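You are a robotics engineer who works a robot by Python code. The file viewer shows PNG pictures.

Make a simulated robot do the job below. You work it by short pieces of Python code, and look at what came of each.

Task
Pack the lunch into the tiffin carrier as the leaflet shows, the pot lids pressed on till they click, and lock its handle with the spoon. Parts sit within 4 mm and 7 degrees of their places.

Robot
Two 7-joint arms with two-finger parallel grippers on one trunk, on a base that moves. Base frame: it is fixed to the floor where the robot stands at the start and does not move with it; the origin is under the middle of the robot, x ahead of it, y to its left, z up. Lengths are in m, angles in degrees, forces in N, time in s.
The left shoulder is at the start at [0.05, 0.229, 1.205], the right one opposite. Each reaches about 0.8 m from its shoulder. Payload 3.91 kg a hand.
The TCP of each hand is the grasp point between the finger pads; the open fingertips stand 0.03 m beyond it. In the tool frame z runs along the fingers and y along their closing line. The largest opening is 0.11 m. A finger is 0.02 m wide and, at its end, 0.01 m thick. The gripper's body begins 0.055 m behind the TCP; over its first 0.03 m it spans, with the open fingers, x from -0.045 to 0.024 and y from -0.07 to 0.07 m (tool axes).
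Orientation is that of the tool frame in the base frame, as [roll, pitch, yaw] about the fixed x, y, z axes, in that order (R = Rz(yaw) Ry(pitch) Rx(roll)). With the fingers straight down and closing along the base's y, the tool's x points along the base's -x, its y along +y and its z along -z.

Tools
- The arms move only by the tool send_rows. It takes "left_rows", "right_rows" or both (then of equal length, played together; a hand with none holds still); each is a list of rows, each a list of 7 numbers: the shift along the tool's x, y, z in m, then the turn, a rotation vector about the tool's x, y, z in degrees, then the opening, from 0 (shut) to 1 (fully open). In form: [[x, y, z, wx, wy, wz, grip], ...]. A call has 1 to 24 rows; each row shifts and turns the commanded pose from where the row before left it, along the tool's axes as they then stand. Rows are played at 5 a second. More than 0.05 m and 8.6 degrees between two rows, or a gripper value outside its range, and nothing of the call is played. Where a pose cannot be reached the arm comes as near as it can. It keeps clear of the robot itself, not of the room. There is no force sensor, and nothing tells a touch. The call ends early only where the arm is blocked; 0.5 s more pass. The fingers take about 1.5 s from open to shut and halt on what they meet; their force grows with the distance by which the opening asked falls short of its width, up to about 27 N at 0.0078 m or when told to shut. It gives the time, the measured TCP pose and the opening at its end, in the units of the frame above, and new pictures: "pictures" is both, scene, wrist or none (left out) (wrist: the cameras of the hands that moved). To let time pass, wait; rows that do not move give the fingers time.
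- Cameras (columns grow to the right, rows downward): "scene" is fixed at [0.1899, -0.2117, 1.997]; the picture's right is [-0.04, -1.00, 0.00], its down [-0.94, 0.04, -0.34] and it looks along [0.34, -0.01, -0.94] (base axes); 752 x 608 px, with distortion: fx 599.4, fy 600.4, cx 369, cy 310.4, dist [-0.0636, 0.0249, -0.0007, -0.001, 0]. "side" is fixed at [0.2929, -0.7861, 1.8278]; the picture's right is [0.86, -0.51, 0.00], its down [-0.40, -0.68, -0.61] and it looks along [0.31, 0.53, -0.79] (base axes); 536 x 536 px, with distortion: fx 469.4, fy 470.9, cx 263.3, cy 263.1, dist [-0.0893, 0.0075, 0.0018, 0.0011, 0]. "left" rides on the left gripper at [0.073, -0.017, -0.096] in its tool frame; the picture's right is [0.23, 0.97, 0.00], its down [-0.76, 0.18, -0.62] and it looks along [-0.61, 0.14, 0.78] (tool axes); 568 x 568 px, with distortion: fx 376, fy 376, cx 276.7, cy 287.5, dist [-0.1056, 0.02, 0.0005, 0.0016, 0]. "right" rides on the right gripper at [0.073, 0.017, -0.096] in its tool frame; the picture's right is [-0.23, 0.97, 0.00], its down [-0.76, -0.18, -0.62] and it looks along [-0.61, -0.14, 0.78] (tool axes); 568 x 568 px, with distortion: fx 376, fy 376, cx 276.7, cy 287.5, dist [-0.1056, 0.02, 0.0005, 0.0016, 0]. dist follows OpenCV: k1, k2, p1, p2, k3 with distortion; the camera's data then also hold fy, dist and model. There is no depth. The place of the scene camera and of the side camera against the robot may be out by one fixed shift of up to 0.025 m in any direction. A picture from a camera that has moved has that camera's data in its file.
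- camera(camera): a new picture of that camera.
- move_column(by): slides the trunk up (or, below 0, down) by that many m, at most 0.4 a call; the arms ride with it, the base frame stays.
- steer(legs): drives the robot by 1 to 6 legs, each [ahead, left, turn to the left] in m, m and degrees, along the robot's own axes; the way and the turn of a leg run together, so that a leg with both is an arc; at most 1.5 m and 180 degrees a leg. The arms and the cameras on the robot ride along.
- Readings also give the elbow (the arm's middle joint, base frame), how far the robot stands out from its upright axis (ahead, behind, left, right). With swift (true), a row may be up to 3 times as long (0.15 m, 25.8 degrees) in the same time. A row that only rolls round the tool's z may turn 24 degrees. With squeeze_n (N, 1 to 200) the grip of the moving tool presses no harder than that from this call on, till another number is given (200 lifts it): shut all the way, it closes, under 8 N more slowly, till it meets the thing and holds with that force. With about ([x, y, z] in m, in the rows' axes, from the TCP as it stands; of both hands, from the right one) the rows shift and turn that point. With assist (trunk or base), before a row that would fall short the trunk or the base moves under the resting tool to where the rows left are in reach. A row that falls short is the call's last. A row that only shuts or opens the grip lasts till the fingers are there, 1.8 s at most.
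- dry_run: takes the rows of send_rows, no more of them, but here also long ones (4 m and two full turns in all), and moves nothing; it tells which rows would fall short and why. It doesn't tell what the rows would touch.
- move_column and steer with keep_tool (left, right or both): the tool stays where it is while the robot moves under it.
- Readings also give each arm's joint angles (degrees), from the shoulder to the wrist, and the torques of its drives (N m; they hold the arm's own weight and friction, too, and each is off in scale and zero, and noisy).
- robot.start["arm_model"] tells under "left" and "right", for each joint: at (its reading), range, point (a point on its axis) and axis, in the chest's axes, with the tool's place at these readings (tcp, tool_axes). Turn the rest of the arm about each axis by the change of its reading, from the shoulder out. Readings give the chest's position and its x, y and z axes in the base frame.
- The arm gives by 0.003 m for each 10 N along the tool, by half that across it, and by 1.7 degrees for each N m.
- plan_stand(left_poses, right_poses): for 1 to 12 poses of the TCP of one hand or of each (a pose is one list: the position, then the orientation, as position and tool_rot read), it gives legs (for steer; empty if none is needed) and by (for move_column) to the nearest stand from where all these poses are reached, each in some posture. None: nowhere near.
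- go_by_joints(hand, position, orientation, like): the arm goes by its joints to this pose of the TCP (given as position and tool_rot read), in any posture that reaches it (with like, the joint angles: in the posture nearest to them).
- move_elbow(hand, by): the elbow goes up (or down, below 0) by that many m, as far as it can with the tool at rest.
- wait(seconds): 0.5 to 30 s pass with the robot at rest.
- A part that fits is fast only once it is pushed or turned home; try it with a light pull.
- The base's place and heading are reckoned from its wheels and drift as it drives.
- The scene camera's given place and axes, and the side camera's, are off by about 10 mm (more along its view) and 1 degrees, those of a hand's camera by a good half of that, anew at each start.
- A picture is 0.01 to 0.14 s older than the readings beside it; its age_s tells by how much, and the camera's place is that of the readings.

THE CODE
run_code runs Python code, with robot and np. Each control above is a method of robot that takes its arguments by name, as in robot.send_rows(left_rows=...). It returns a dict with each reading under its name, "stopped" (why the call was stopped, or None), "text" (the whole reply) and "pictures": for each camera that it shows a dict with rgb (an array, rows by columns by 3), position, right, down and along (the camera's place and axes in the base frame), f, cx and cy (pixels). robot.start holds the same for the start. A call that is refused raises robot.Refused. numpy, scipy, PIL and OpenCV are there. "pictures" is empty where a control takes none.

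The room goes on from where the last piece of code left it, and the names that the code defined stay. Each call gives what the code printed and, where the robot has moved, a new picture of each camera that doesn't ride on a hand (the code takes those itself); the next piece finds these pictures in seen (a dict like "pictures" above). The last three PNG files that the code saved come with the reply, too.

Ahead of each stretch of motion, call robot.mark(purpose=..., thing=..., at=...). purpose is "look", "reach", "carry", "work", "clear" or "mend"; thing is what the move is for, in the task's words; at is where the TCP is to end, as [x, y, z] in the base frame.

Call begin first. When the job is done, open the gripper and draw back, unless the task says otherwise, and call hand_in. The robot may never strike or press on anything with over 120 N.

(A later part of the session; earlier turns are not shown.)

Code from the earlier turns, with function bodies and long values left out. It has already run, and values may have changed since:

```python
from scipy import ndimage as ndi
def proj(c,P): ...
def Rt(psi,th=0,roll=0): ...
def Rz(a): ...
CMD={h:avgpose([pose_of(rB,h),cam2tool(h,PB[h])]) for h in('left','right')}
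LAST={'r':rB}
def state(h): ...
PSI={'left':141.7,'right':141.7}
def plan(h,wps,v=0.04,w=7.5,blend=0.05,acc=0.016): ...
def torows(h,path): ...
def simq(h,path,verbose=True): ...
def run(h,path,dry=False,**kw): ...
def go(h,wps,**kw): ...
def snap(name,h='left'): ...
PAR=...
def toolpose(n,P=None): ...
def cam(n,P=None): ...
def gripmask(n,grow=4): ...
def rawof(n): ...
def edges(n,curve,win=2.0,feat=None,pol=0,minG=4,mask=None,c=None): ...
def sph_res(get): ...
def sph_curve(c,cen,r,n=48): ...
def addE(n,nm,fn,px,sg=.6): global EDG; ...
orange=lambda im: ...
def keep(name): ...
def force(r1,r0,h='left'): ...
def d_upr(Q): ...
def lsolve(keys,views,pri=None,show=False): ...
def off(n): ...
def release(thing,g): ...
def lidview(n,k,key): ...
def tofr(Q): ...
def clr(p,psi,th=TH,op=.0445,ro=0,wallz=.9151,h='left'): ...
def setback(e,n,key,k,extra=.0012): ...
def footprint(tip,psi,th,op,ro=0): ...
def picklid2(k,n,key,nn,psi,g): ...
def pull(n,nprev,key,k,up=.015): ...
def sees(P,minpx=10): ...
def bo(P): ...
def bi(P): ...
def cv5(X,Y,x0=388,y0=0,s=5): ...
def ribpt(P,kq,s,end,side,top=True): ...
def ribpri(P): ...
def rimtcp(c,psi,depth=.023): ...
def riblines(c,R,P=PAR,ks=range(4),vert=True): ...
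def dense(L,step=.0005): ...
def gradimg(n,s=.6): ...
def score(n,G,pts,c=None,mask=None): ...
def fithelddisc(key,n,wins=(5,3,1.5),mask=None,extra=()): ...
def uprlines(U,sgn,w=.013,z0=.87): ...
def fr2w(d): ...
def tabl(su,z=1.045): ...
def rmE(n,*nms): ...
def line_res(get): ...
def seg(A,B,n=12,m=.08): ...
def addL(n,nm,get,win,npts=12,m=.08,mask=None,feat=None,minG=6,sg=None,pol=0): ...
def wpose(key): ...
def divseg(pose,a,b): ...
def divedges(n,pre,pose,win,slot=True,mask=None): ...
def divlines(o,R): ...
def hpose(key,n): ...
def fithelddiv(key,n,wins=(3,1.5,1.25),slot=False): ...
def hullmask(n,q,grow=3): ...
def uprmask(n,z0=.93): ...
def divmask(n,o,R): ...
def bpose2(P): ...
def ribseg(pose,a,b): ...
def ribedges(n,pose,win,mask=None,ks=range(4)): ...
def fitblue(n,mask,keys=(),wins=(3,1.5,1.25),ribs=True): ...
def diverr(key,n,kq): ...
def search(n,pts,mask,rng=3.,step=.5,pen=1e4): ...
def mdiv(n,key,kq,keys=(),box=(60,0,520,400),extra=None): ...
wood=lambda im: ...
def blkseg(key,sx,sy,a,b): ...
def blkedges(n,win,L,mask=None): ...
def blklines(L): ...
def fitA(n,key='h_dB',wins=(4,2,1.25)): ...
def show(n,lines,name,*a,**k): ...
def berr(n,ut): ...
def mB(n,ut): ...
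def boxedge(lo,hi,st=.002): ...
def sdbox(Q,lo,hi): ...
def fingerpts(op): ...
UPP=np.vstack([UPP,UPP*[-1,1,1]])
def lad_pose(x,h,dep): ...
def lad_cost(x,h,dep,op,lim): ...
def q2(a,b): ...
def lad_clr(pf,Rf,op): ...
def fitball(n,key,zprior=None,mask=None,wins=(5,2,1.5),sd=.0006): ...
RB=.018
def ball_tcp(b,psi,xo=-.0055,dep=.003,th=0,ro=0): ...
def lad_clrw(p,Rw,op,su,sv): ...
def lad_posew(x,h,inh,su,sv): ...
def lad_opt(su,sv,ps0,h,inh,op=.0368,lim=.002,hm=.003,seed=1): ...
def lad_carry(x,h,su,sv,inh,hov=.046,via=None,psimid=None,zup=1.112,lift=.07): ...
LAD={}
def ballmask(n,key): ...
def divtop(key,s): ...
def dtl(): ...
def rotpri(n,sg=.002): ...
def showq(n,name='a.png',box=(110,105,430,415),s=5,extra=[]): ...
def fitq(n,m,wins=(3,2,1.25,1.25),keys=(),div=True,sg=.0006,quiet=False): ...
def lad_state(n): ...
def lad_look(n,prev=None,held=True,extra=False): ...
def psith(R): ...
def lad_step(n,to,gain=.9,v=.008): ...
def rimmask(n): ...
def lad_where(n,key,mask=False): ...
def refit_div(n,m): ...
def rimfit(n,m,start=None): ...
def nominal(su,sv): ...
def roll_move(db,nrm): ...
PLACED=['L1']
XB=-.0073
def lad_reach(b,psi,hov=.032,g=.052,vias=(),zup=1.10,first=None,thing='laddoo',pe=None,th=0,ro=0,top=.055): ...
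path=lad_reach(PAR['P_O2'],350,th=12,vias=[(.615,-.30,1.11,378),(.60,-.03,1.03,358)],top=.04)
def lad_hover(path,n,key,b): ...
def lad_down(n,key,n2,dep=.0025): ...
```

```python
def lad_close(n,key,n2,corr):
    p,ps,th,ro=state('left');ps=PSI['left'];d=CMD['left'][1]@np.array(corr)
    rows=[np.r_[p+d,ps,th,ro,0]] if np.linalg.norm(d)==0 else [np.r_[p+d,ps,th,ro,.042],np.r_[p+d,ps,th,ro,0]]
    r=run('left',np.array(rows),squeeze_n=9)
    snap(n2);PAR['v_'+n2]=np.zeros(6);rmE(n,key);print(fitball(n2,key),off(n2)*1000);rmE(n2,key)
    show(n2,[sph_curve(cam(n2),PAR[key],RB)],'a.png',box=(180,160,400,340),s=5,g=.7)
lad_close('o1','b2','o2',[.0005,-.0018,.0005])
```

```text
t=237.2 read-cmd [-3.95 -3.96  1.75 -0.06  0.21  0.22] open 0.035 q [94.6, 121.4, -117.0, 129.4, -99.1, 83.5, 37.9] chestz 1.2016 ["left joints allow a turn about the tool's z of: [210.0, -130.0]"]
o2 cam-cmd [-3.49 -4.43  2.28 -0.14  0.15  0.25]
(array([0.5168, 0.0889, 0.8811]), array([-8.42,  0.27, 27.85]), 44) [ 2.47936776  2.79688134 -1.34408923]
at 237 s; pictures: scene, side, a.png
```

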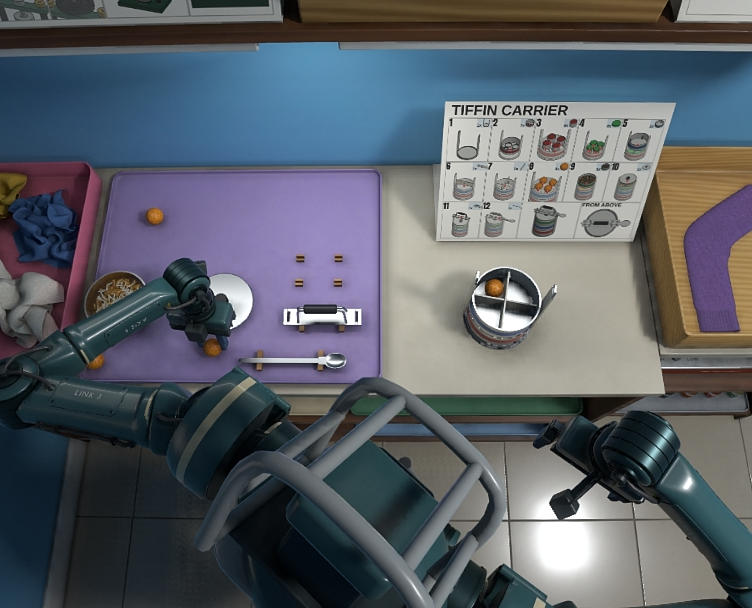

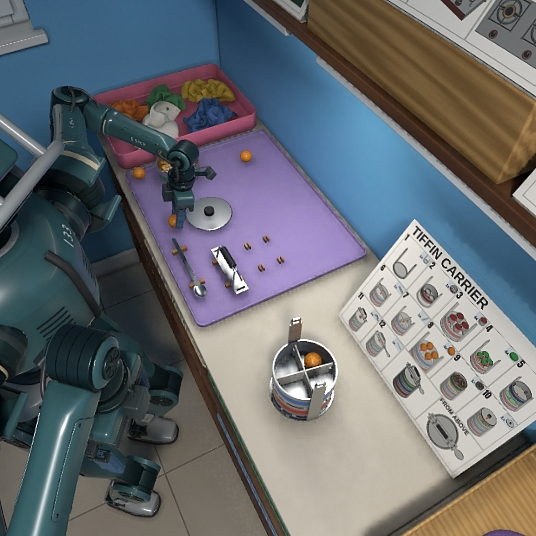

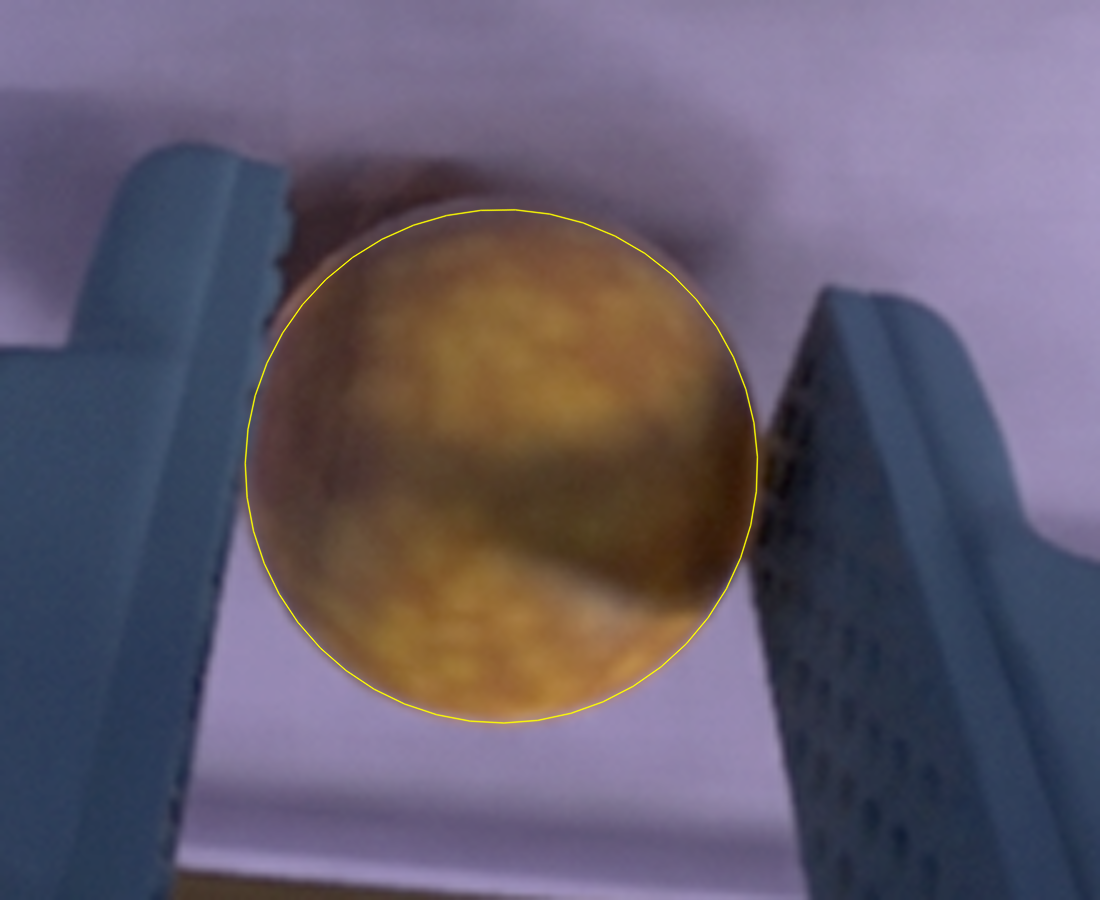

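```python
UPP[UPP[:,0]>0,0]-=.0009
INH=np.array([-.0072,0,.0268])
x=lad_opt(-1,-1,302,.0005,INH,op=.037,lim=.0018,hm=.002)
def lad_carry(x,h,su,sv,inh,vias,hov=.052,zup=1.112,lift=.06):
    pf,Rw=lad_posew(x,h,inh,su,sv);ax=(-Rw[:,2]+[0,0,1])/2;ax/=ax[2];LAD.update(x=x,h=h,su=su,sv=sv,inh=inh,ax=ax,pf=pf)
    ph=pf+ax*hov
    path=plan('left',[dict(d=[0,0,lift],v=.03)]+[dict(p=np.array(v[:3]),psi=v[3],th=v[4],ro=v[5],b=.1) for v in vias]+[dict(p=np.r_[ph[:2],zup],psi=x[0],th=x[1],ro=x[2],b=.025),dict(p=ph,v=.03)],v=.047,w=8.3,acc=.02)
    cl=np.array([[*clr(k[:3],k[3],k[4],.035,k[5],.961),1000*(d_upr(tofr((k[:3]+Rt(*k[3:6])@inh)[None]))-RB)] for k in np.vstack([np.linspace(a,b,4) for a,b in zip(path[:-1],path[1:])])]);print('clear',cl.min(0))
    simq('left',path)
    if len(path)<=24: print(robot.dry_run(left_rows=torows('left',path))['text'])
    return path
path=lad_carry(x,.0005,-1,-1,INH,[(.60,-.03,1.03,340,10,0),(.615,-.33,1.117,315,0,-4)])
```

```text
0.0005 [301.1 -10.8  -8.8   1.8  -0.3] open [0.  0.  4.2 0.  2. ] held [1.  1.  5.6 0.7 2. ]
clear [15.1        32.7        96.3        21.7        24.17401568]
rows 19 err 0.0 minmargin [ 65.  25.  34.  12.  67.  16. 117.] end [ 92.  15. -95.  69. -85.  73.  32.]
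every row is in reach
at 237 s; pictures: scene, side
```

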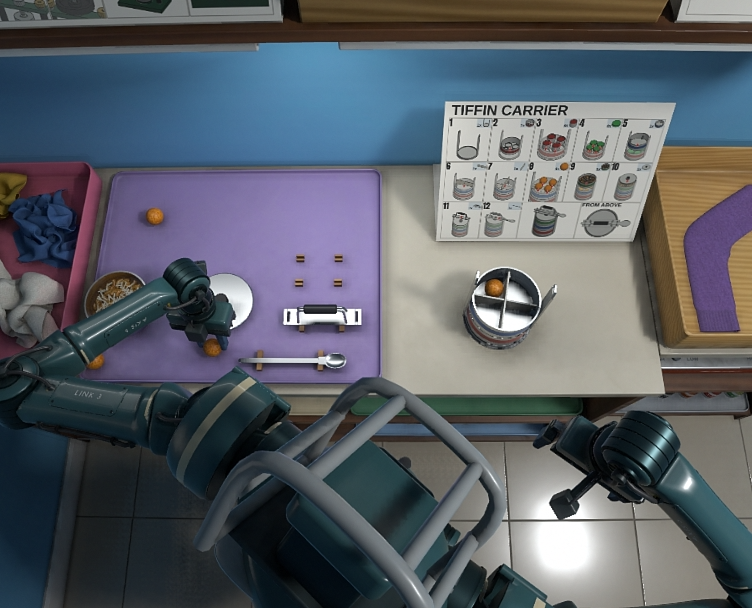

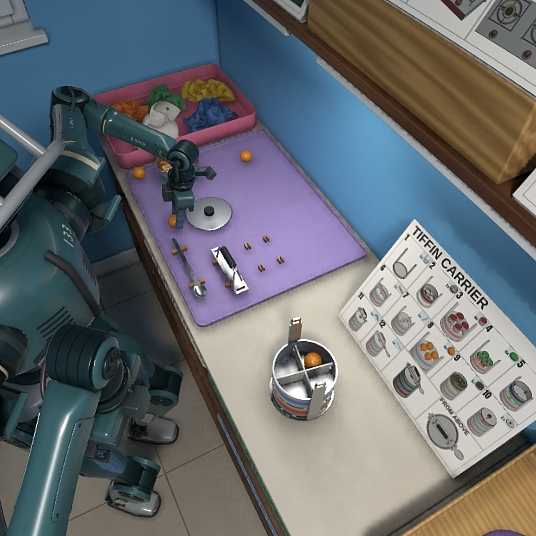

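```python
def lad_go(path,n):
    robot.mark(purpose='carry',thing='laddoo',at=list(map(float,LAD['pf'])))
    r=run('left',path);m=lad_look(n);lad_state(n)
    for k in PLACED:
        try: lad_where(n,k,mask=ballmask(n,'bh'))
        except Exception as e: print(k,e)
    showq(n,box=(0,105,500,425),s=3,extra=[sph_curve(cam(n),PAR[k],RB) for k in PLACED+['bh']])
lad_go(path,'o3')
```

```text
t=241.4 read-cmd [ 0.89 -2.75  1.33 -0.14  0.06  0.27] open 0.035 q [91.2, 14.5, -93.1, 68.0, -86.2, 73.9, 32.1] chestz 1.2057 ["left joints allow a turn about the tool's z of: [200.0, -140.0]"]
o3 cam-cmd [ 0.74 -3.59  0.26 -0.16  0.16  0.27]
(array([ 0.5876, -0.5088,  0.9881]), array([-6.64, -0.27, 25.76]), 47)
view o3 [-0.97 -1.07  0.85] [-0.   -0.01  0.11] {'b2o': (79, 0.22), 'b2i': (75, 0.29), 'dA21': (5, 0.27), 'dA2-1': (5, 0.2), 'dB21': (26, 0.23), 'dB2-1': (25, 0.16)}
above final 53.4 lateral err (u,v) [-3.45 -0.29] clear [36.6 29.1 43.4 22.7 12.7] off [ 0.43  3.19 -1.38] rot [-0.11  0.06  0.29]
L1 uv [ 22.7 -26.8 -27. ] (array([ 0.5988, -0.4648,  0.934 ]), array([-48.57, -41.23,  67.86]), 23)
at 241 s; pictures: scene, side, a.png
```

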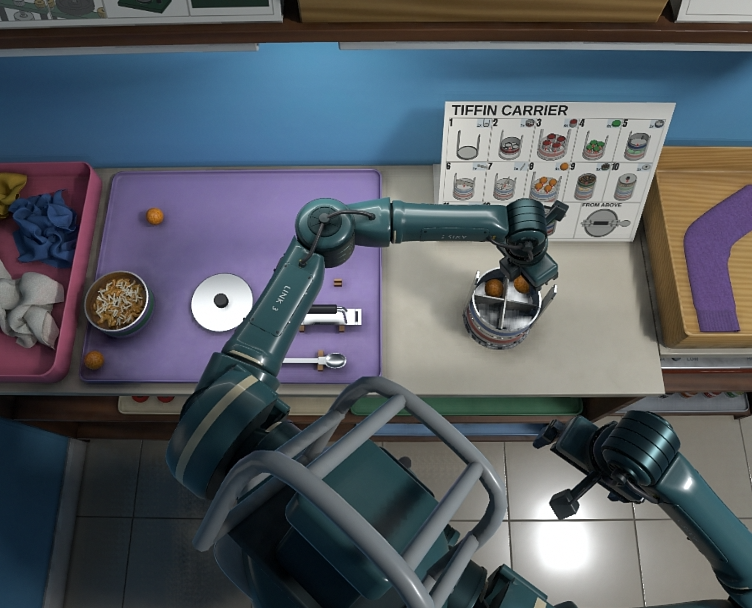

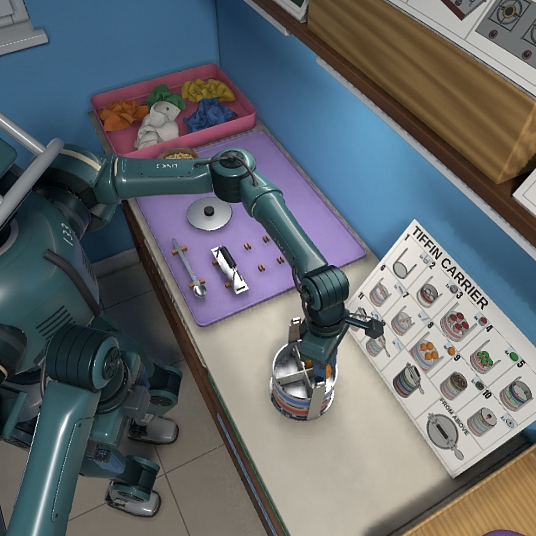

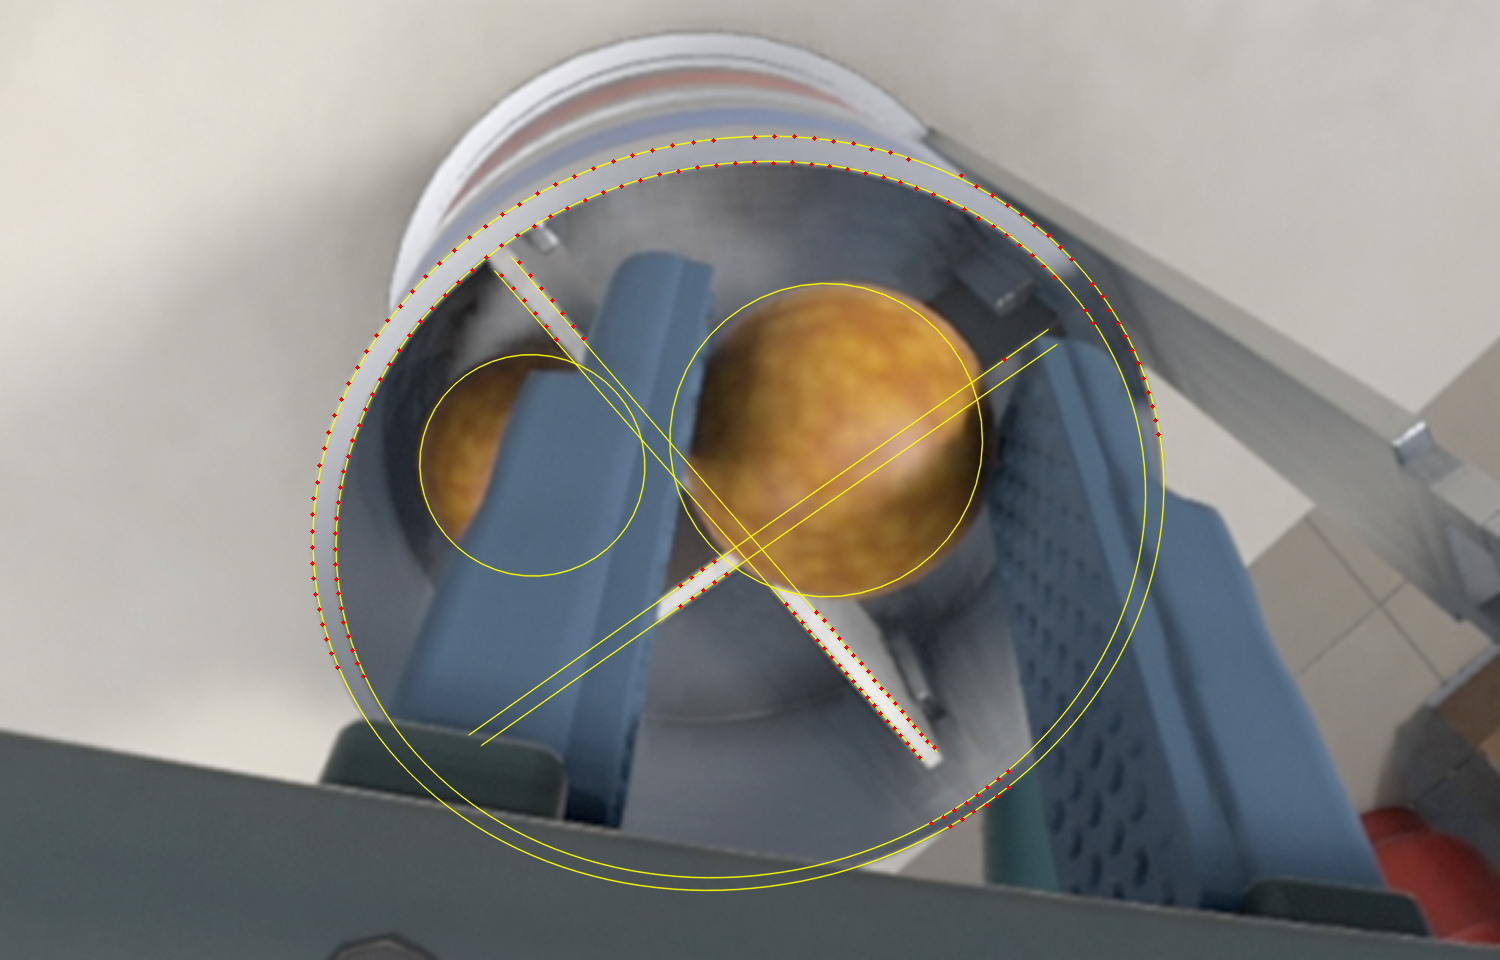

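```python
LAD['inh']=np.array([-.0070,0,.0263])
r0=LAST['r'];r=lad_step('o3',.025,gain=.9,v=.012);print(force(r,r0))
def lad_see(n,box=(70,105,470,425)):
    m=lad_look(n);lad_state(n);showq(n,box=box,s=4);return m
m=lad_see('o4')
```

```text
above final 53.9 lateral err (u,v) [-3.53 -0.43] clear [36.6 29.1 43.4 22.7 12.7] off [ 0.43  3.19 -1.38] rot [-0.11  0.06  0.29]
t=242.4 read-cmd [-0.03 -2.55 -1.15 -0.14  0.06  0.27] open 0.035 q [89.5, 14.0, -95.7, 67.3, -86.5, 70.6, 31.8] chestz 1.2046 ["left joints allow a turn about the tool's z of: [200.0, -140.0]"]
[-0.5  1.9  0.9]
o4 cam-cmd [ 0.36 -3.7   1.28 -0.09  0.13  0.3 ]
(array([ 0.5868, -0.5089,  0.9584]), array([-6.95, -0.27, 26.06]), 40)
view o4 [-0.58 -1.97  0.58] [0.01 0.   0.03] {'b2o': (73, 0.35), 'b2i': (64, 0.24), 'dA21': (11, 0.12), 'dA2-1': (16, 0.26), 'dB21': (27, 0.28), 'dB2-1': (29, 0.21)}
above final 24.2 lateral err (u,v) [-1.09 -0.18] clear [ 7.6  4.4 15.7  1.4  7.2] off [ 0.47  4.05 -0.62] rot [-0.07  0.07  0.22]
at 242 s; pictures: scene, side, a.png
```

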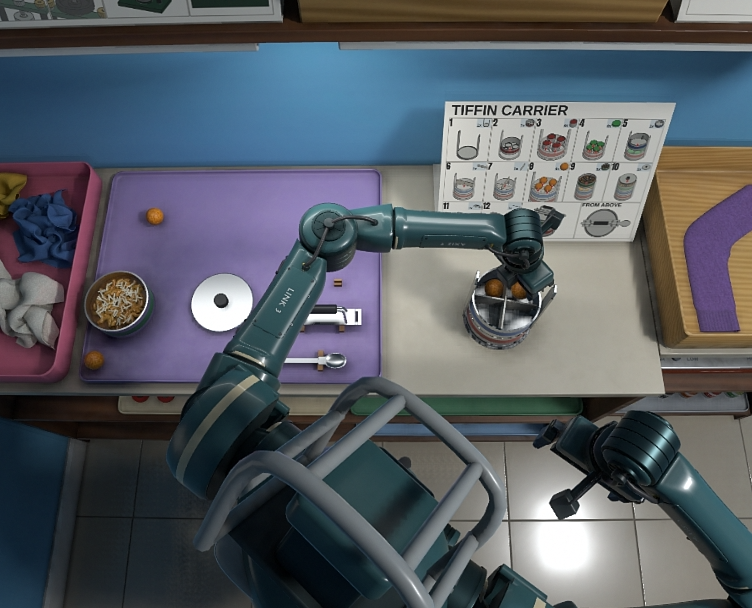

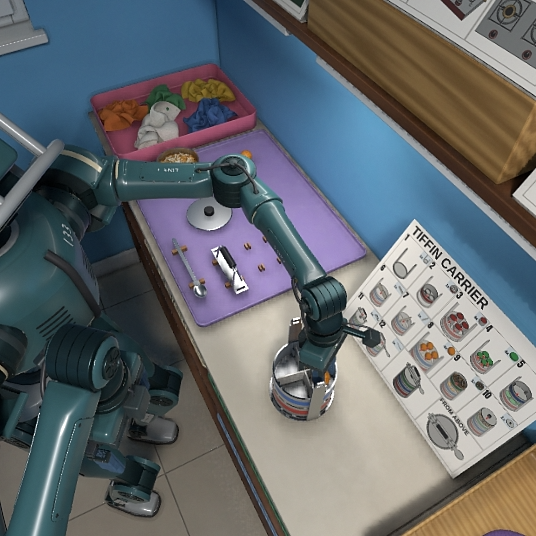

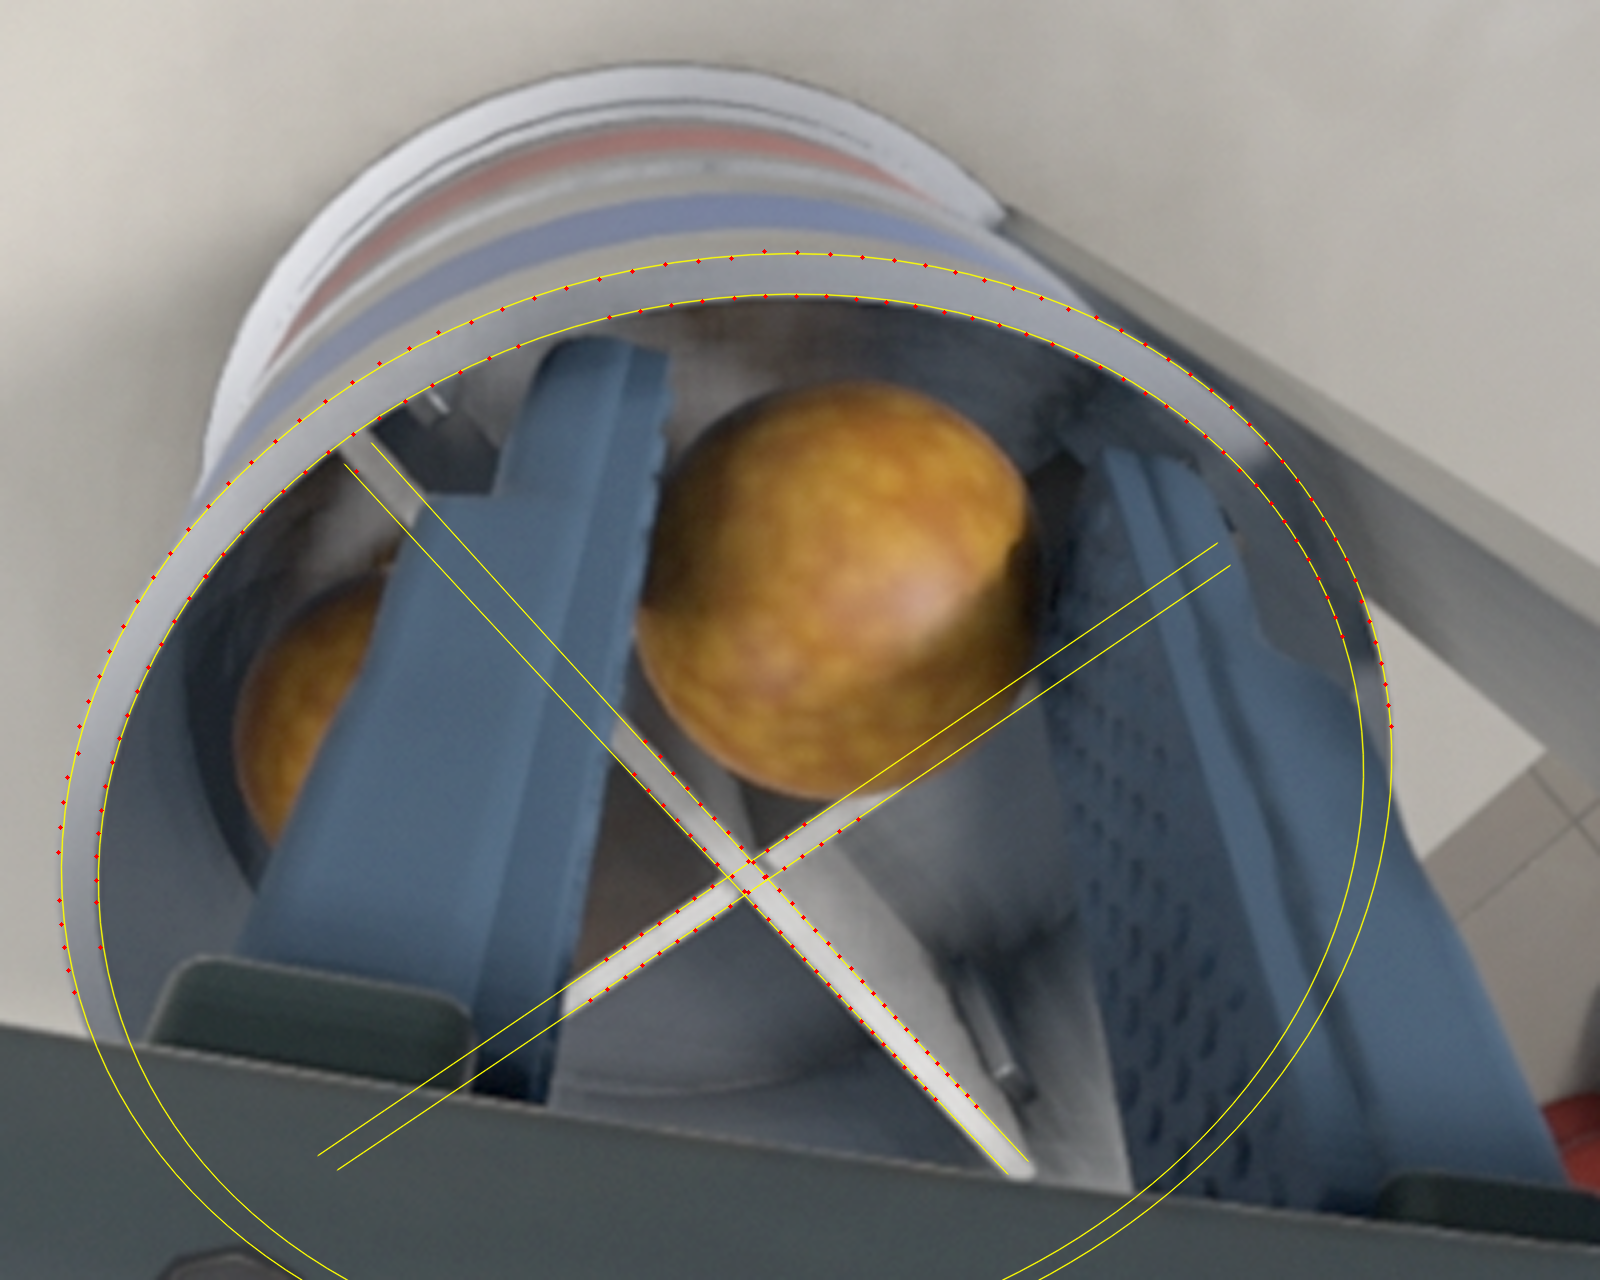

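```python
r0=LAST['r'];r=lad_step('o4',-.0006,gain=.85,v=.008);print(force(r,r0))
m=lad_see('o5',(70,125,470,425))
```

```text
above final 24.2 lateral err (u,v) [-1.09 -0.18] clear [ 7.6  4.4 15.7  1.4  7.2] off [ 0.47  4.05 -0.62] rot [-0.07  0.07  0.22]
t=243.6 read-cmd [-0.95 -2.5   2.68 -0.22  0.01  0.27] open 0.035 q [87.3, 13.6, -96.6, 66.8, -87.9, 68.4, 31.8] chestz 1.2046 ["left joints allow a turn about the tool's z of: [200.0, -140.0]"]
[-0.  -1.8  2.4]
o5 cam-cmd [-0.47 -2.07  1.57 -0.19 -0.08  0.26]
(array([ 0.5832, -0.5087,  0.9303]), array([-10.61,   0.52,  30.21]), 38)
view o5 [-0.97 -0.74  0.25] [ 0.   -0.03  0.09] {'b2o': (60, 0.45), 'b2i': (58, 0.4), 'dA21': (15, 0.22), 'dA2-1': (14, 0.27), 'dB21': (15, 0.23), 'dB2-1': (18, 0.14)}
above final 0.4 lateral err (u,v) [1.21 1.25] clear [-0.6 -0.4  5.2  2.   2.6] off [ 1.44  2.27 -1.67] rot [-0.14 -0.05  0.27]
at 244 s; pictures: scene, side, a.png
```

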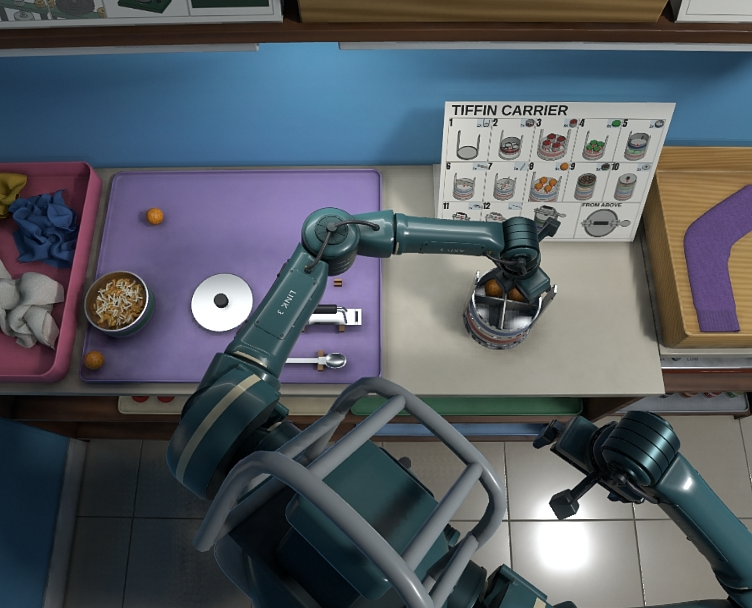

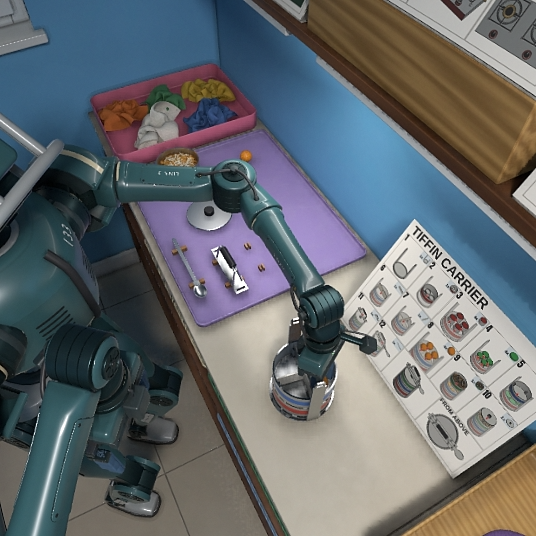

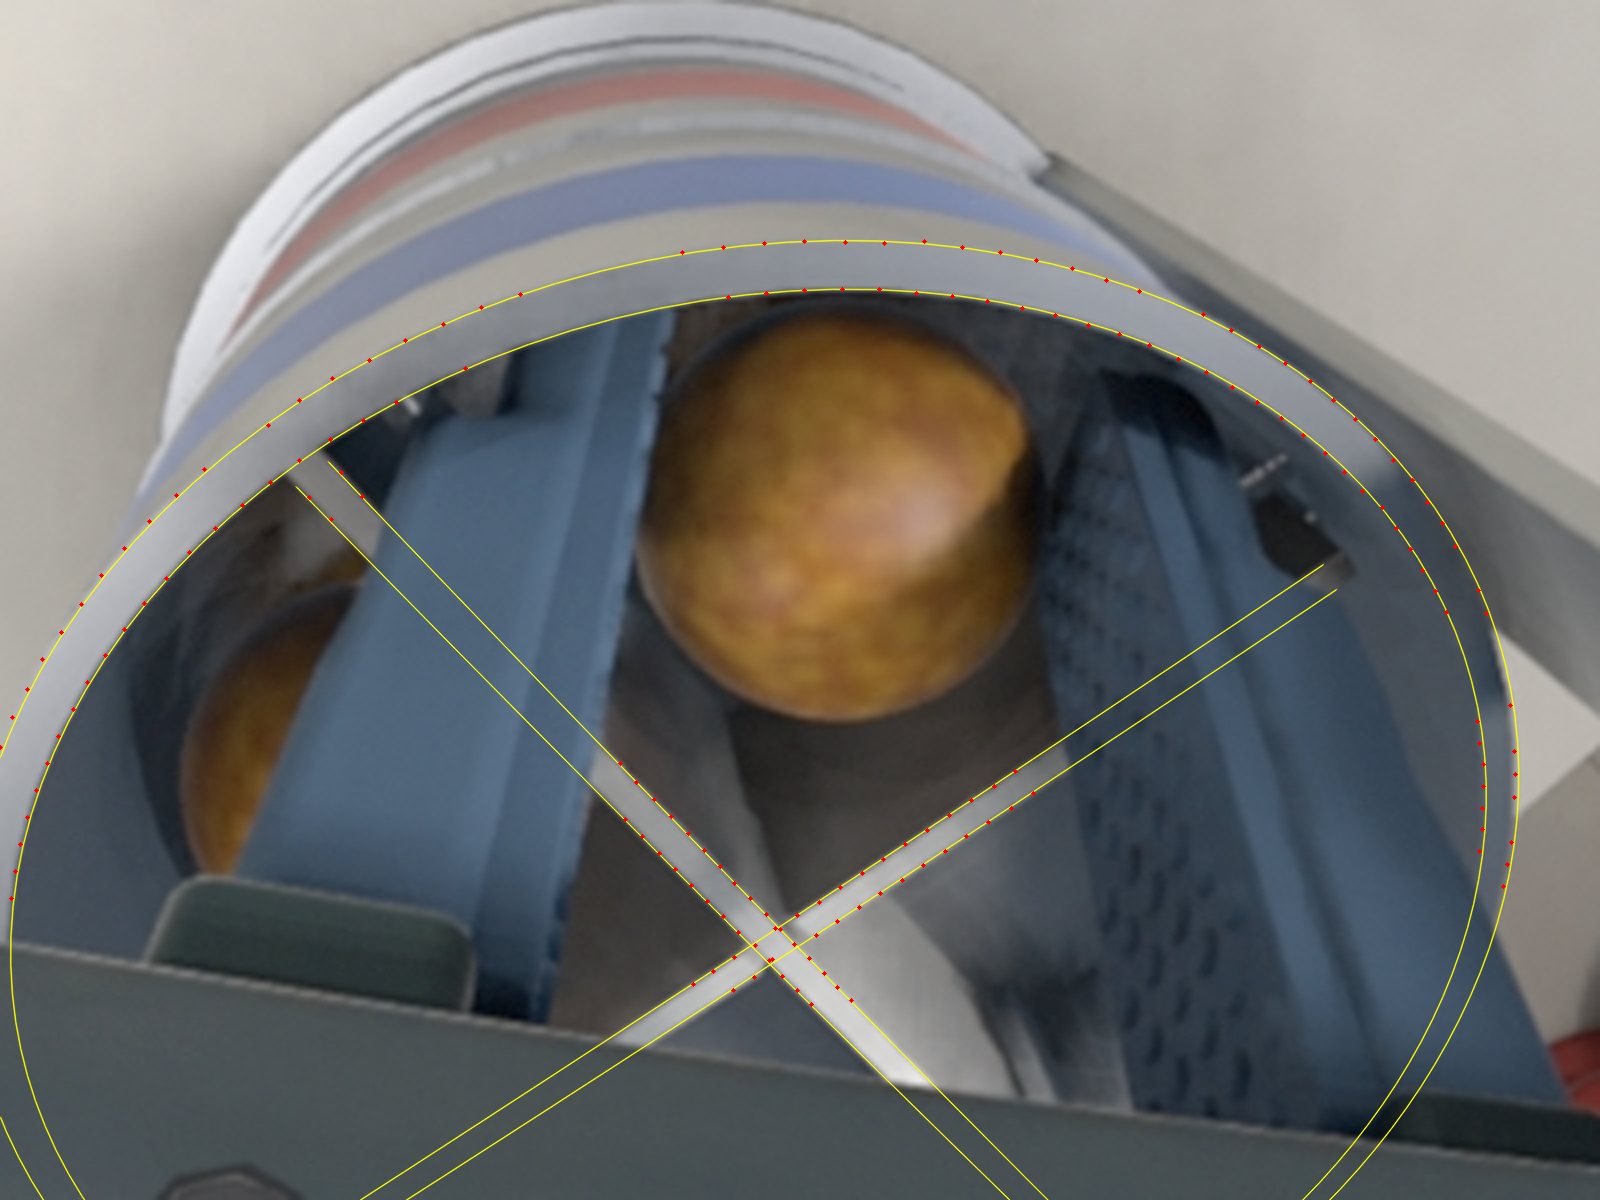

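```python
def ballfit2(n,key,mask=False,z=.934,wins=(3,2,1.5)):
    for w in wins:
        c=cam(n);px=edges(n,sph_curve(c,PAR[key],RB,90),w,pol=0,minG=3,mask=rimmask(n)|mask)
        addE(n,key,sph_res(lambda P:(P[key],RB)),px,sg=.4);lsolve([key],[n],pri=lambda P:(P[key][2]-z)/.0001)
    rmE(n,key);p,Rr=toolpose(n)
    print(key,'uv',((PAR[key]-PAR['blue2'])@Rz(np.degrees(PAR['byaw2'][0]))*1000).round(1)[:2],'tool',((PAR[key]-p)@Rr*1000).round(1),len(px))
def lad_rel(nprev,n,key,g=.0378):
    p,Rw=toolpose(nprev);PAR[key]=(p+Rw@LAD['inh'])*[1,1,0]+[0,0,.934]
    r0=LAST['r'];release('laddoo',g);print(force(LAST['r'],r0))
    snap(n);PAR['v_'+n]=np.zeros(6);m=uprmask(n,.96)
    for k in PLACED+[key]: m=m|ballmask(n,k)
    rimfit(n,m);keepd={k:PAR[k].copy() for k in('dA2','dB2','dX')};refit_div(n,m);ballfit2(n,key);lad_state(n)
    showq(n,box=(70,125,470,425),s=4,extra=[sph_curve(cam(n),PAR[key],RB)]);PAR.update(keepd)
lad_rel('o5','o6','L2')
```

```text
t=244.2 read-cmd [-1.15 -2.6   2.48 -0.22  0.01  0.47] open 0.0376 q [87.3, 13.6, -96.6, 66.8, -87.9, 68.3, 31.9] chestz 1.2046 ["left joints allow a turn about the tool's z of: [200.0, -140.0]"]
[-0.1  1.2  1.1]
o6 cam-cmd [-0.65 -2.18  1.43 -0.23 -0.09  0.28]
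view o6 [-1.2  -0.99  0.27] [-0.    0.01  0.  ] {'b2o': (65, 0.18), 'b2i': (54, 0.09)}
A v 0.03 yaw -0.52 B u 0.53 yaw 0.3
L2 uv [-25.7 -24.3] tool [-6.9 -1.  27. ] 25
above final 0.3 lateral err (u,v) [0.83 1.54] clear [-1.1 -1.1  3.4  1.1  2.4] off [ 1.8   2.58 -1.57] rot [-0.16 -0.02  0.25]
at 244 s; pictures: scene, side, a.png
```

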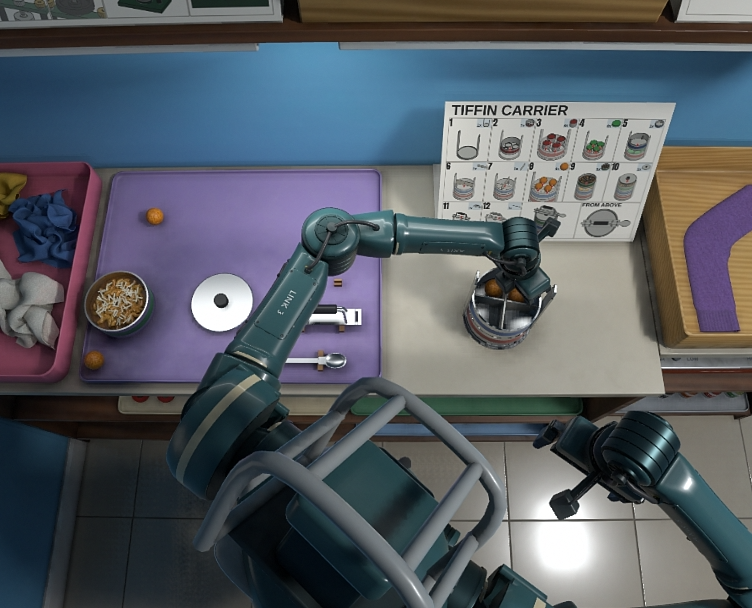

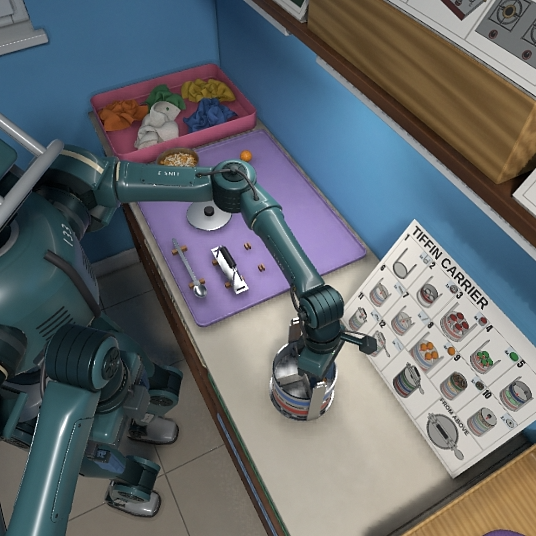

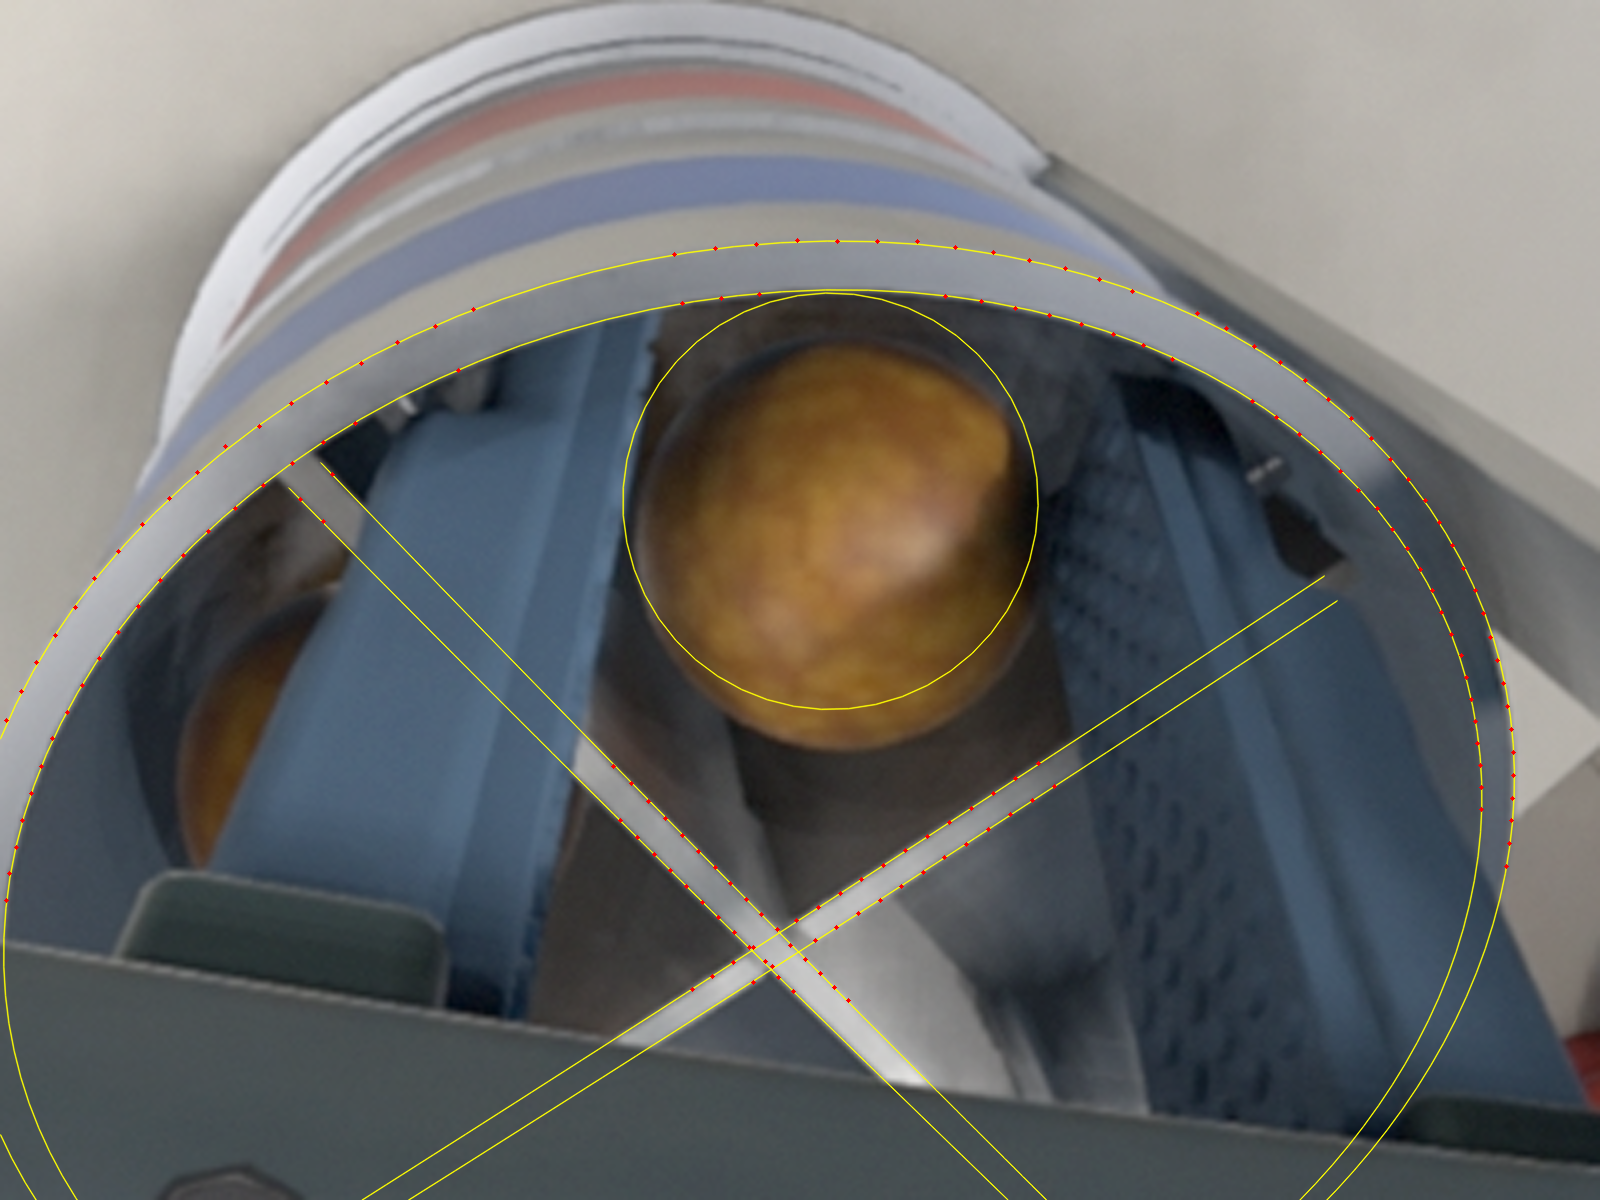

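```python
def ballsearch(n,key,mask=False,rng=.008):
    c=cam(n);G=gradimg(n,.8);bad=gripmask(n)|rimmask(n)|mask;best=None;O=orange(rawof(n).astype(np.float32))
    for du in np.arange(-rng,rng,.0005):
        for dv in np.arange(-rng,rng,.0005):
            b=PAR[key]+[du,dv,0];u=proj(c,sph_curve(c,b,RB,60));ui=np.clip(u.round().astype(int),0,567);ok=~bad[ui[:,1],ui[:,0]]
            if ok.sum()<8: continue
            cen=u.mean(0);a=cen+(u-cen)*.88;o=cen+(u-cen)*1.08
            sc=(ndi.map_coordinates(O,a[ok][:,::-1].T,order=1)-ndi.map_coordinates(O,o[ok][:,::-1].T,order=1)).mean()+.5*ndi.map_coordinates(G,u[ok][:,::-1].T,order=1).mean()
            if best is None or sc>best[0]: best=(sc,b)
    PAR[key]=best[1];ballfit2(n,key,mask,wins=(2.5,1.5))
ballsearch('o6','L2');ballsearch('o6','L1',rng=.005)
showq('o6',box=(70,125,470,425),s=4,extra=[sph_curve(cam('o6'),PAR[k],RB) for k in('L1','L2')])
for n in('o3','o4','o5'): ballsearch(n,'L1',rng=.005)
```

```text
L2 uv [-24.2 -20.2] tool [-10.8   0.9  26.5] 53
L1 uv [ 23.8 -25.9] tool [-40.4 -35.7  15.1] 6
L1 uv [ 22.5 -27.4] tool [-48.  -41.5  67.9] 30
L1 uv [ 23.6 -25.7] tool [-45.2 -37.3  38.6] 15
L1 uv [ 24.7 -25.3] tool [-41.4 -35.4  15.1] 8
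at 244 s; pictures: a.png
```

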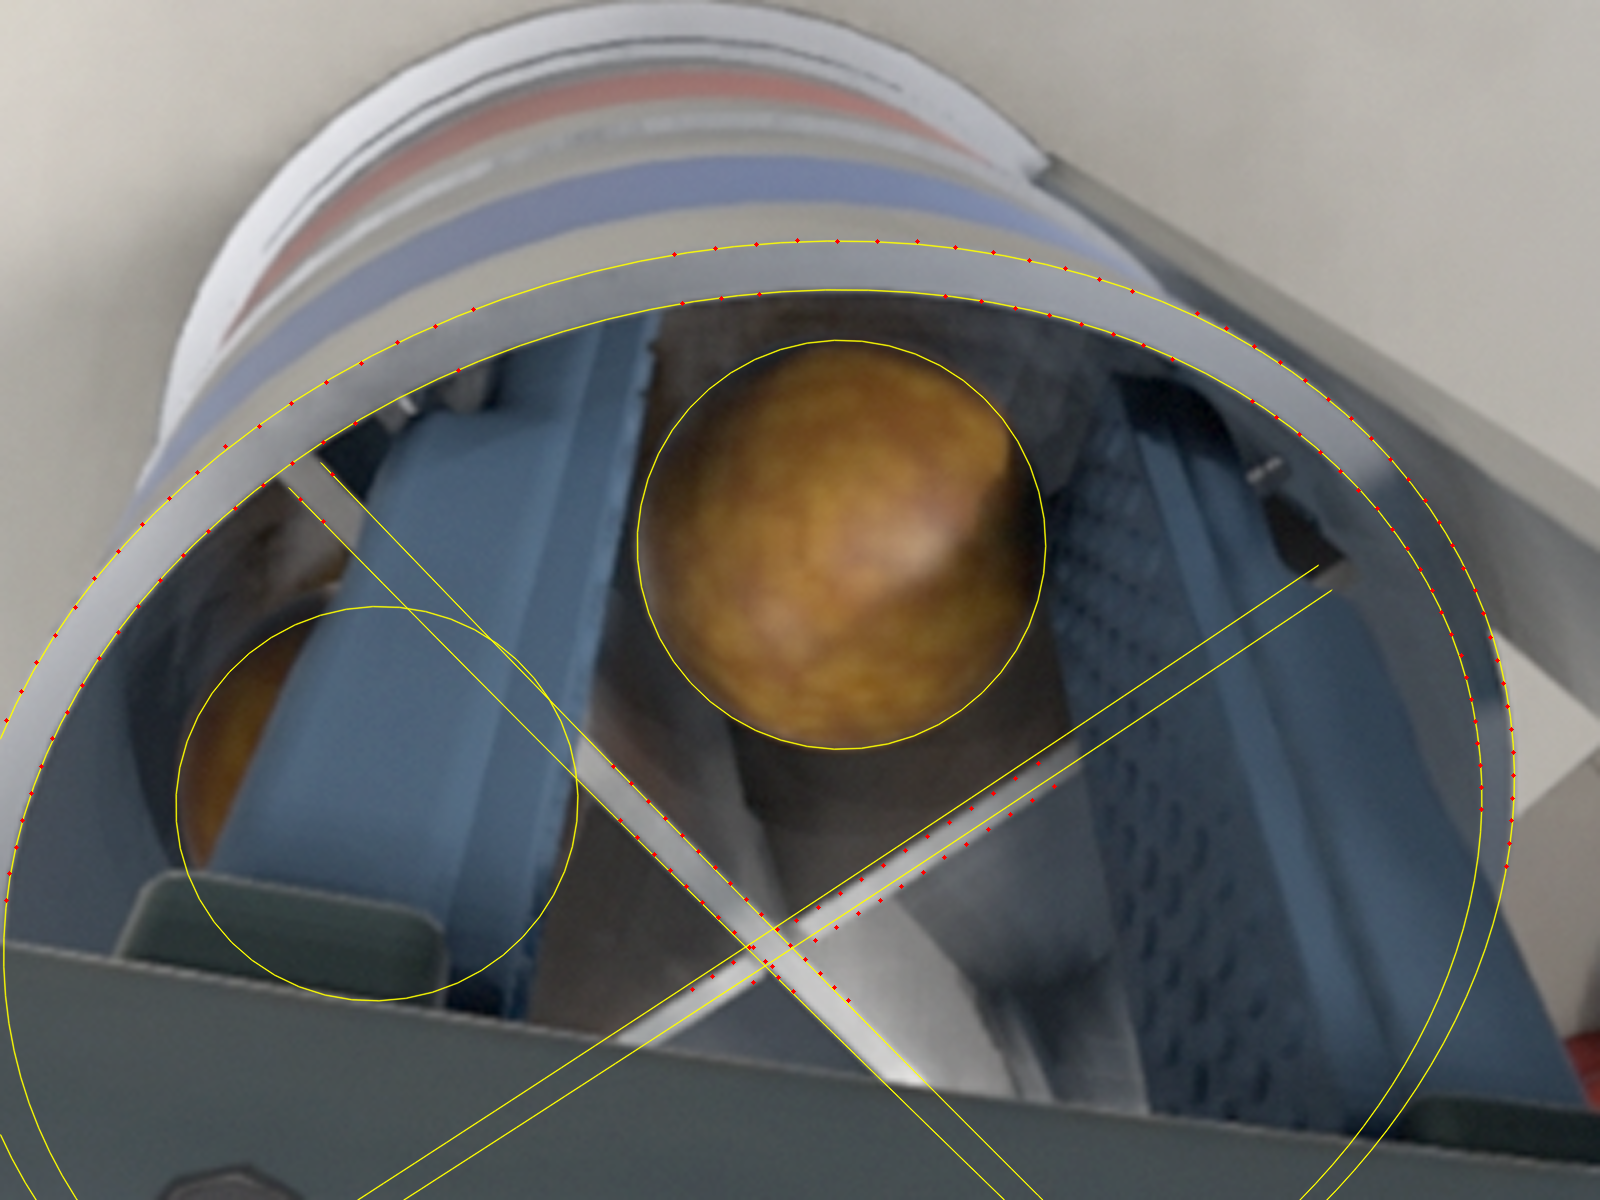

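```python
PLACED=['L1','L2'];PAR['L1']=nominal(1,-1)
path=lad_reach(PAR['P_O1'],262,vias=[(.66,-.27,1.11,288)],first=(LAD['ax']*.008))
```

```text
clear [12.5  5.4 65.   2.2]
rows 23 err 0.0 minmargin [63. 37. 34. 41. 72. 19. 76.] end [  96.   90. -113.   54.  -80.   76.  -96.]
every row is in reach
at 244 s; pictures: scene, side
```

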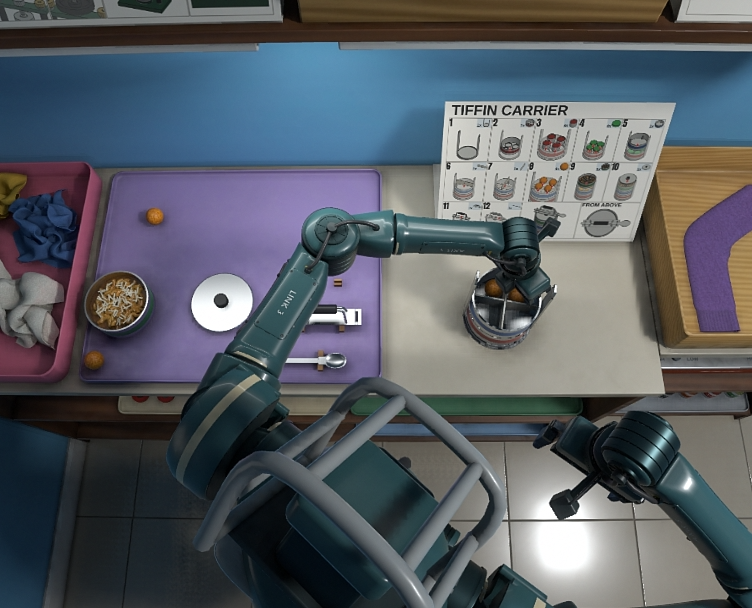

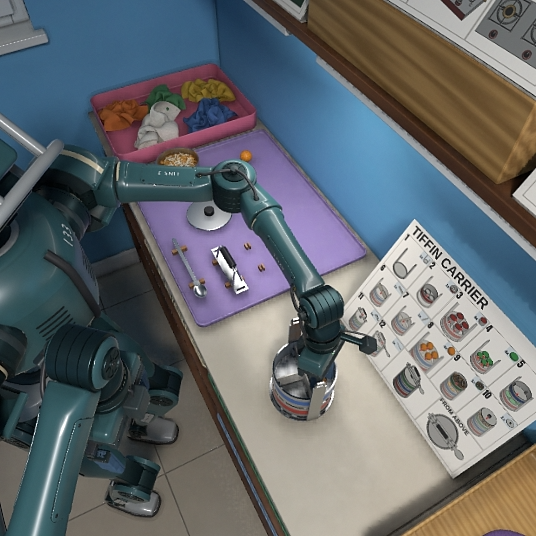

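```python
lad_hover(path,'p0','b1',PAR['P_O1'])
```

```text
t=249.4 read-cmd [-1.53 -1.43  4.15  0.01  0.1   0.2 ] open 0.0511 q [84.3, 90.6, -98.8, 55.5, -81.7, 78.3, -95.4] chestz 1.2012 ["left joints allow a turn about the tool's z of: [70.0, -260.0]"]
p0 cam-cmd [-1.86 -2.05  6.1   0.03  0.08  0.25]
(array([0.8149, 0.2326, 0.8805]), array([-11.27,  -1.35,  65.56]), 72)
(array([0.8149, 0.2324, 0.881 ]), array([-11.07,  -1.39,  65.12]), 72) [ 1.1301692   1.16064517 -3.4145691 ]
at 249 s; pictures: scene, side, a.png
```

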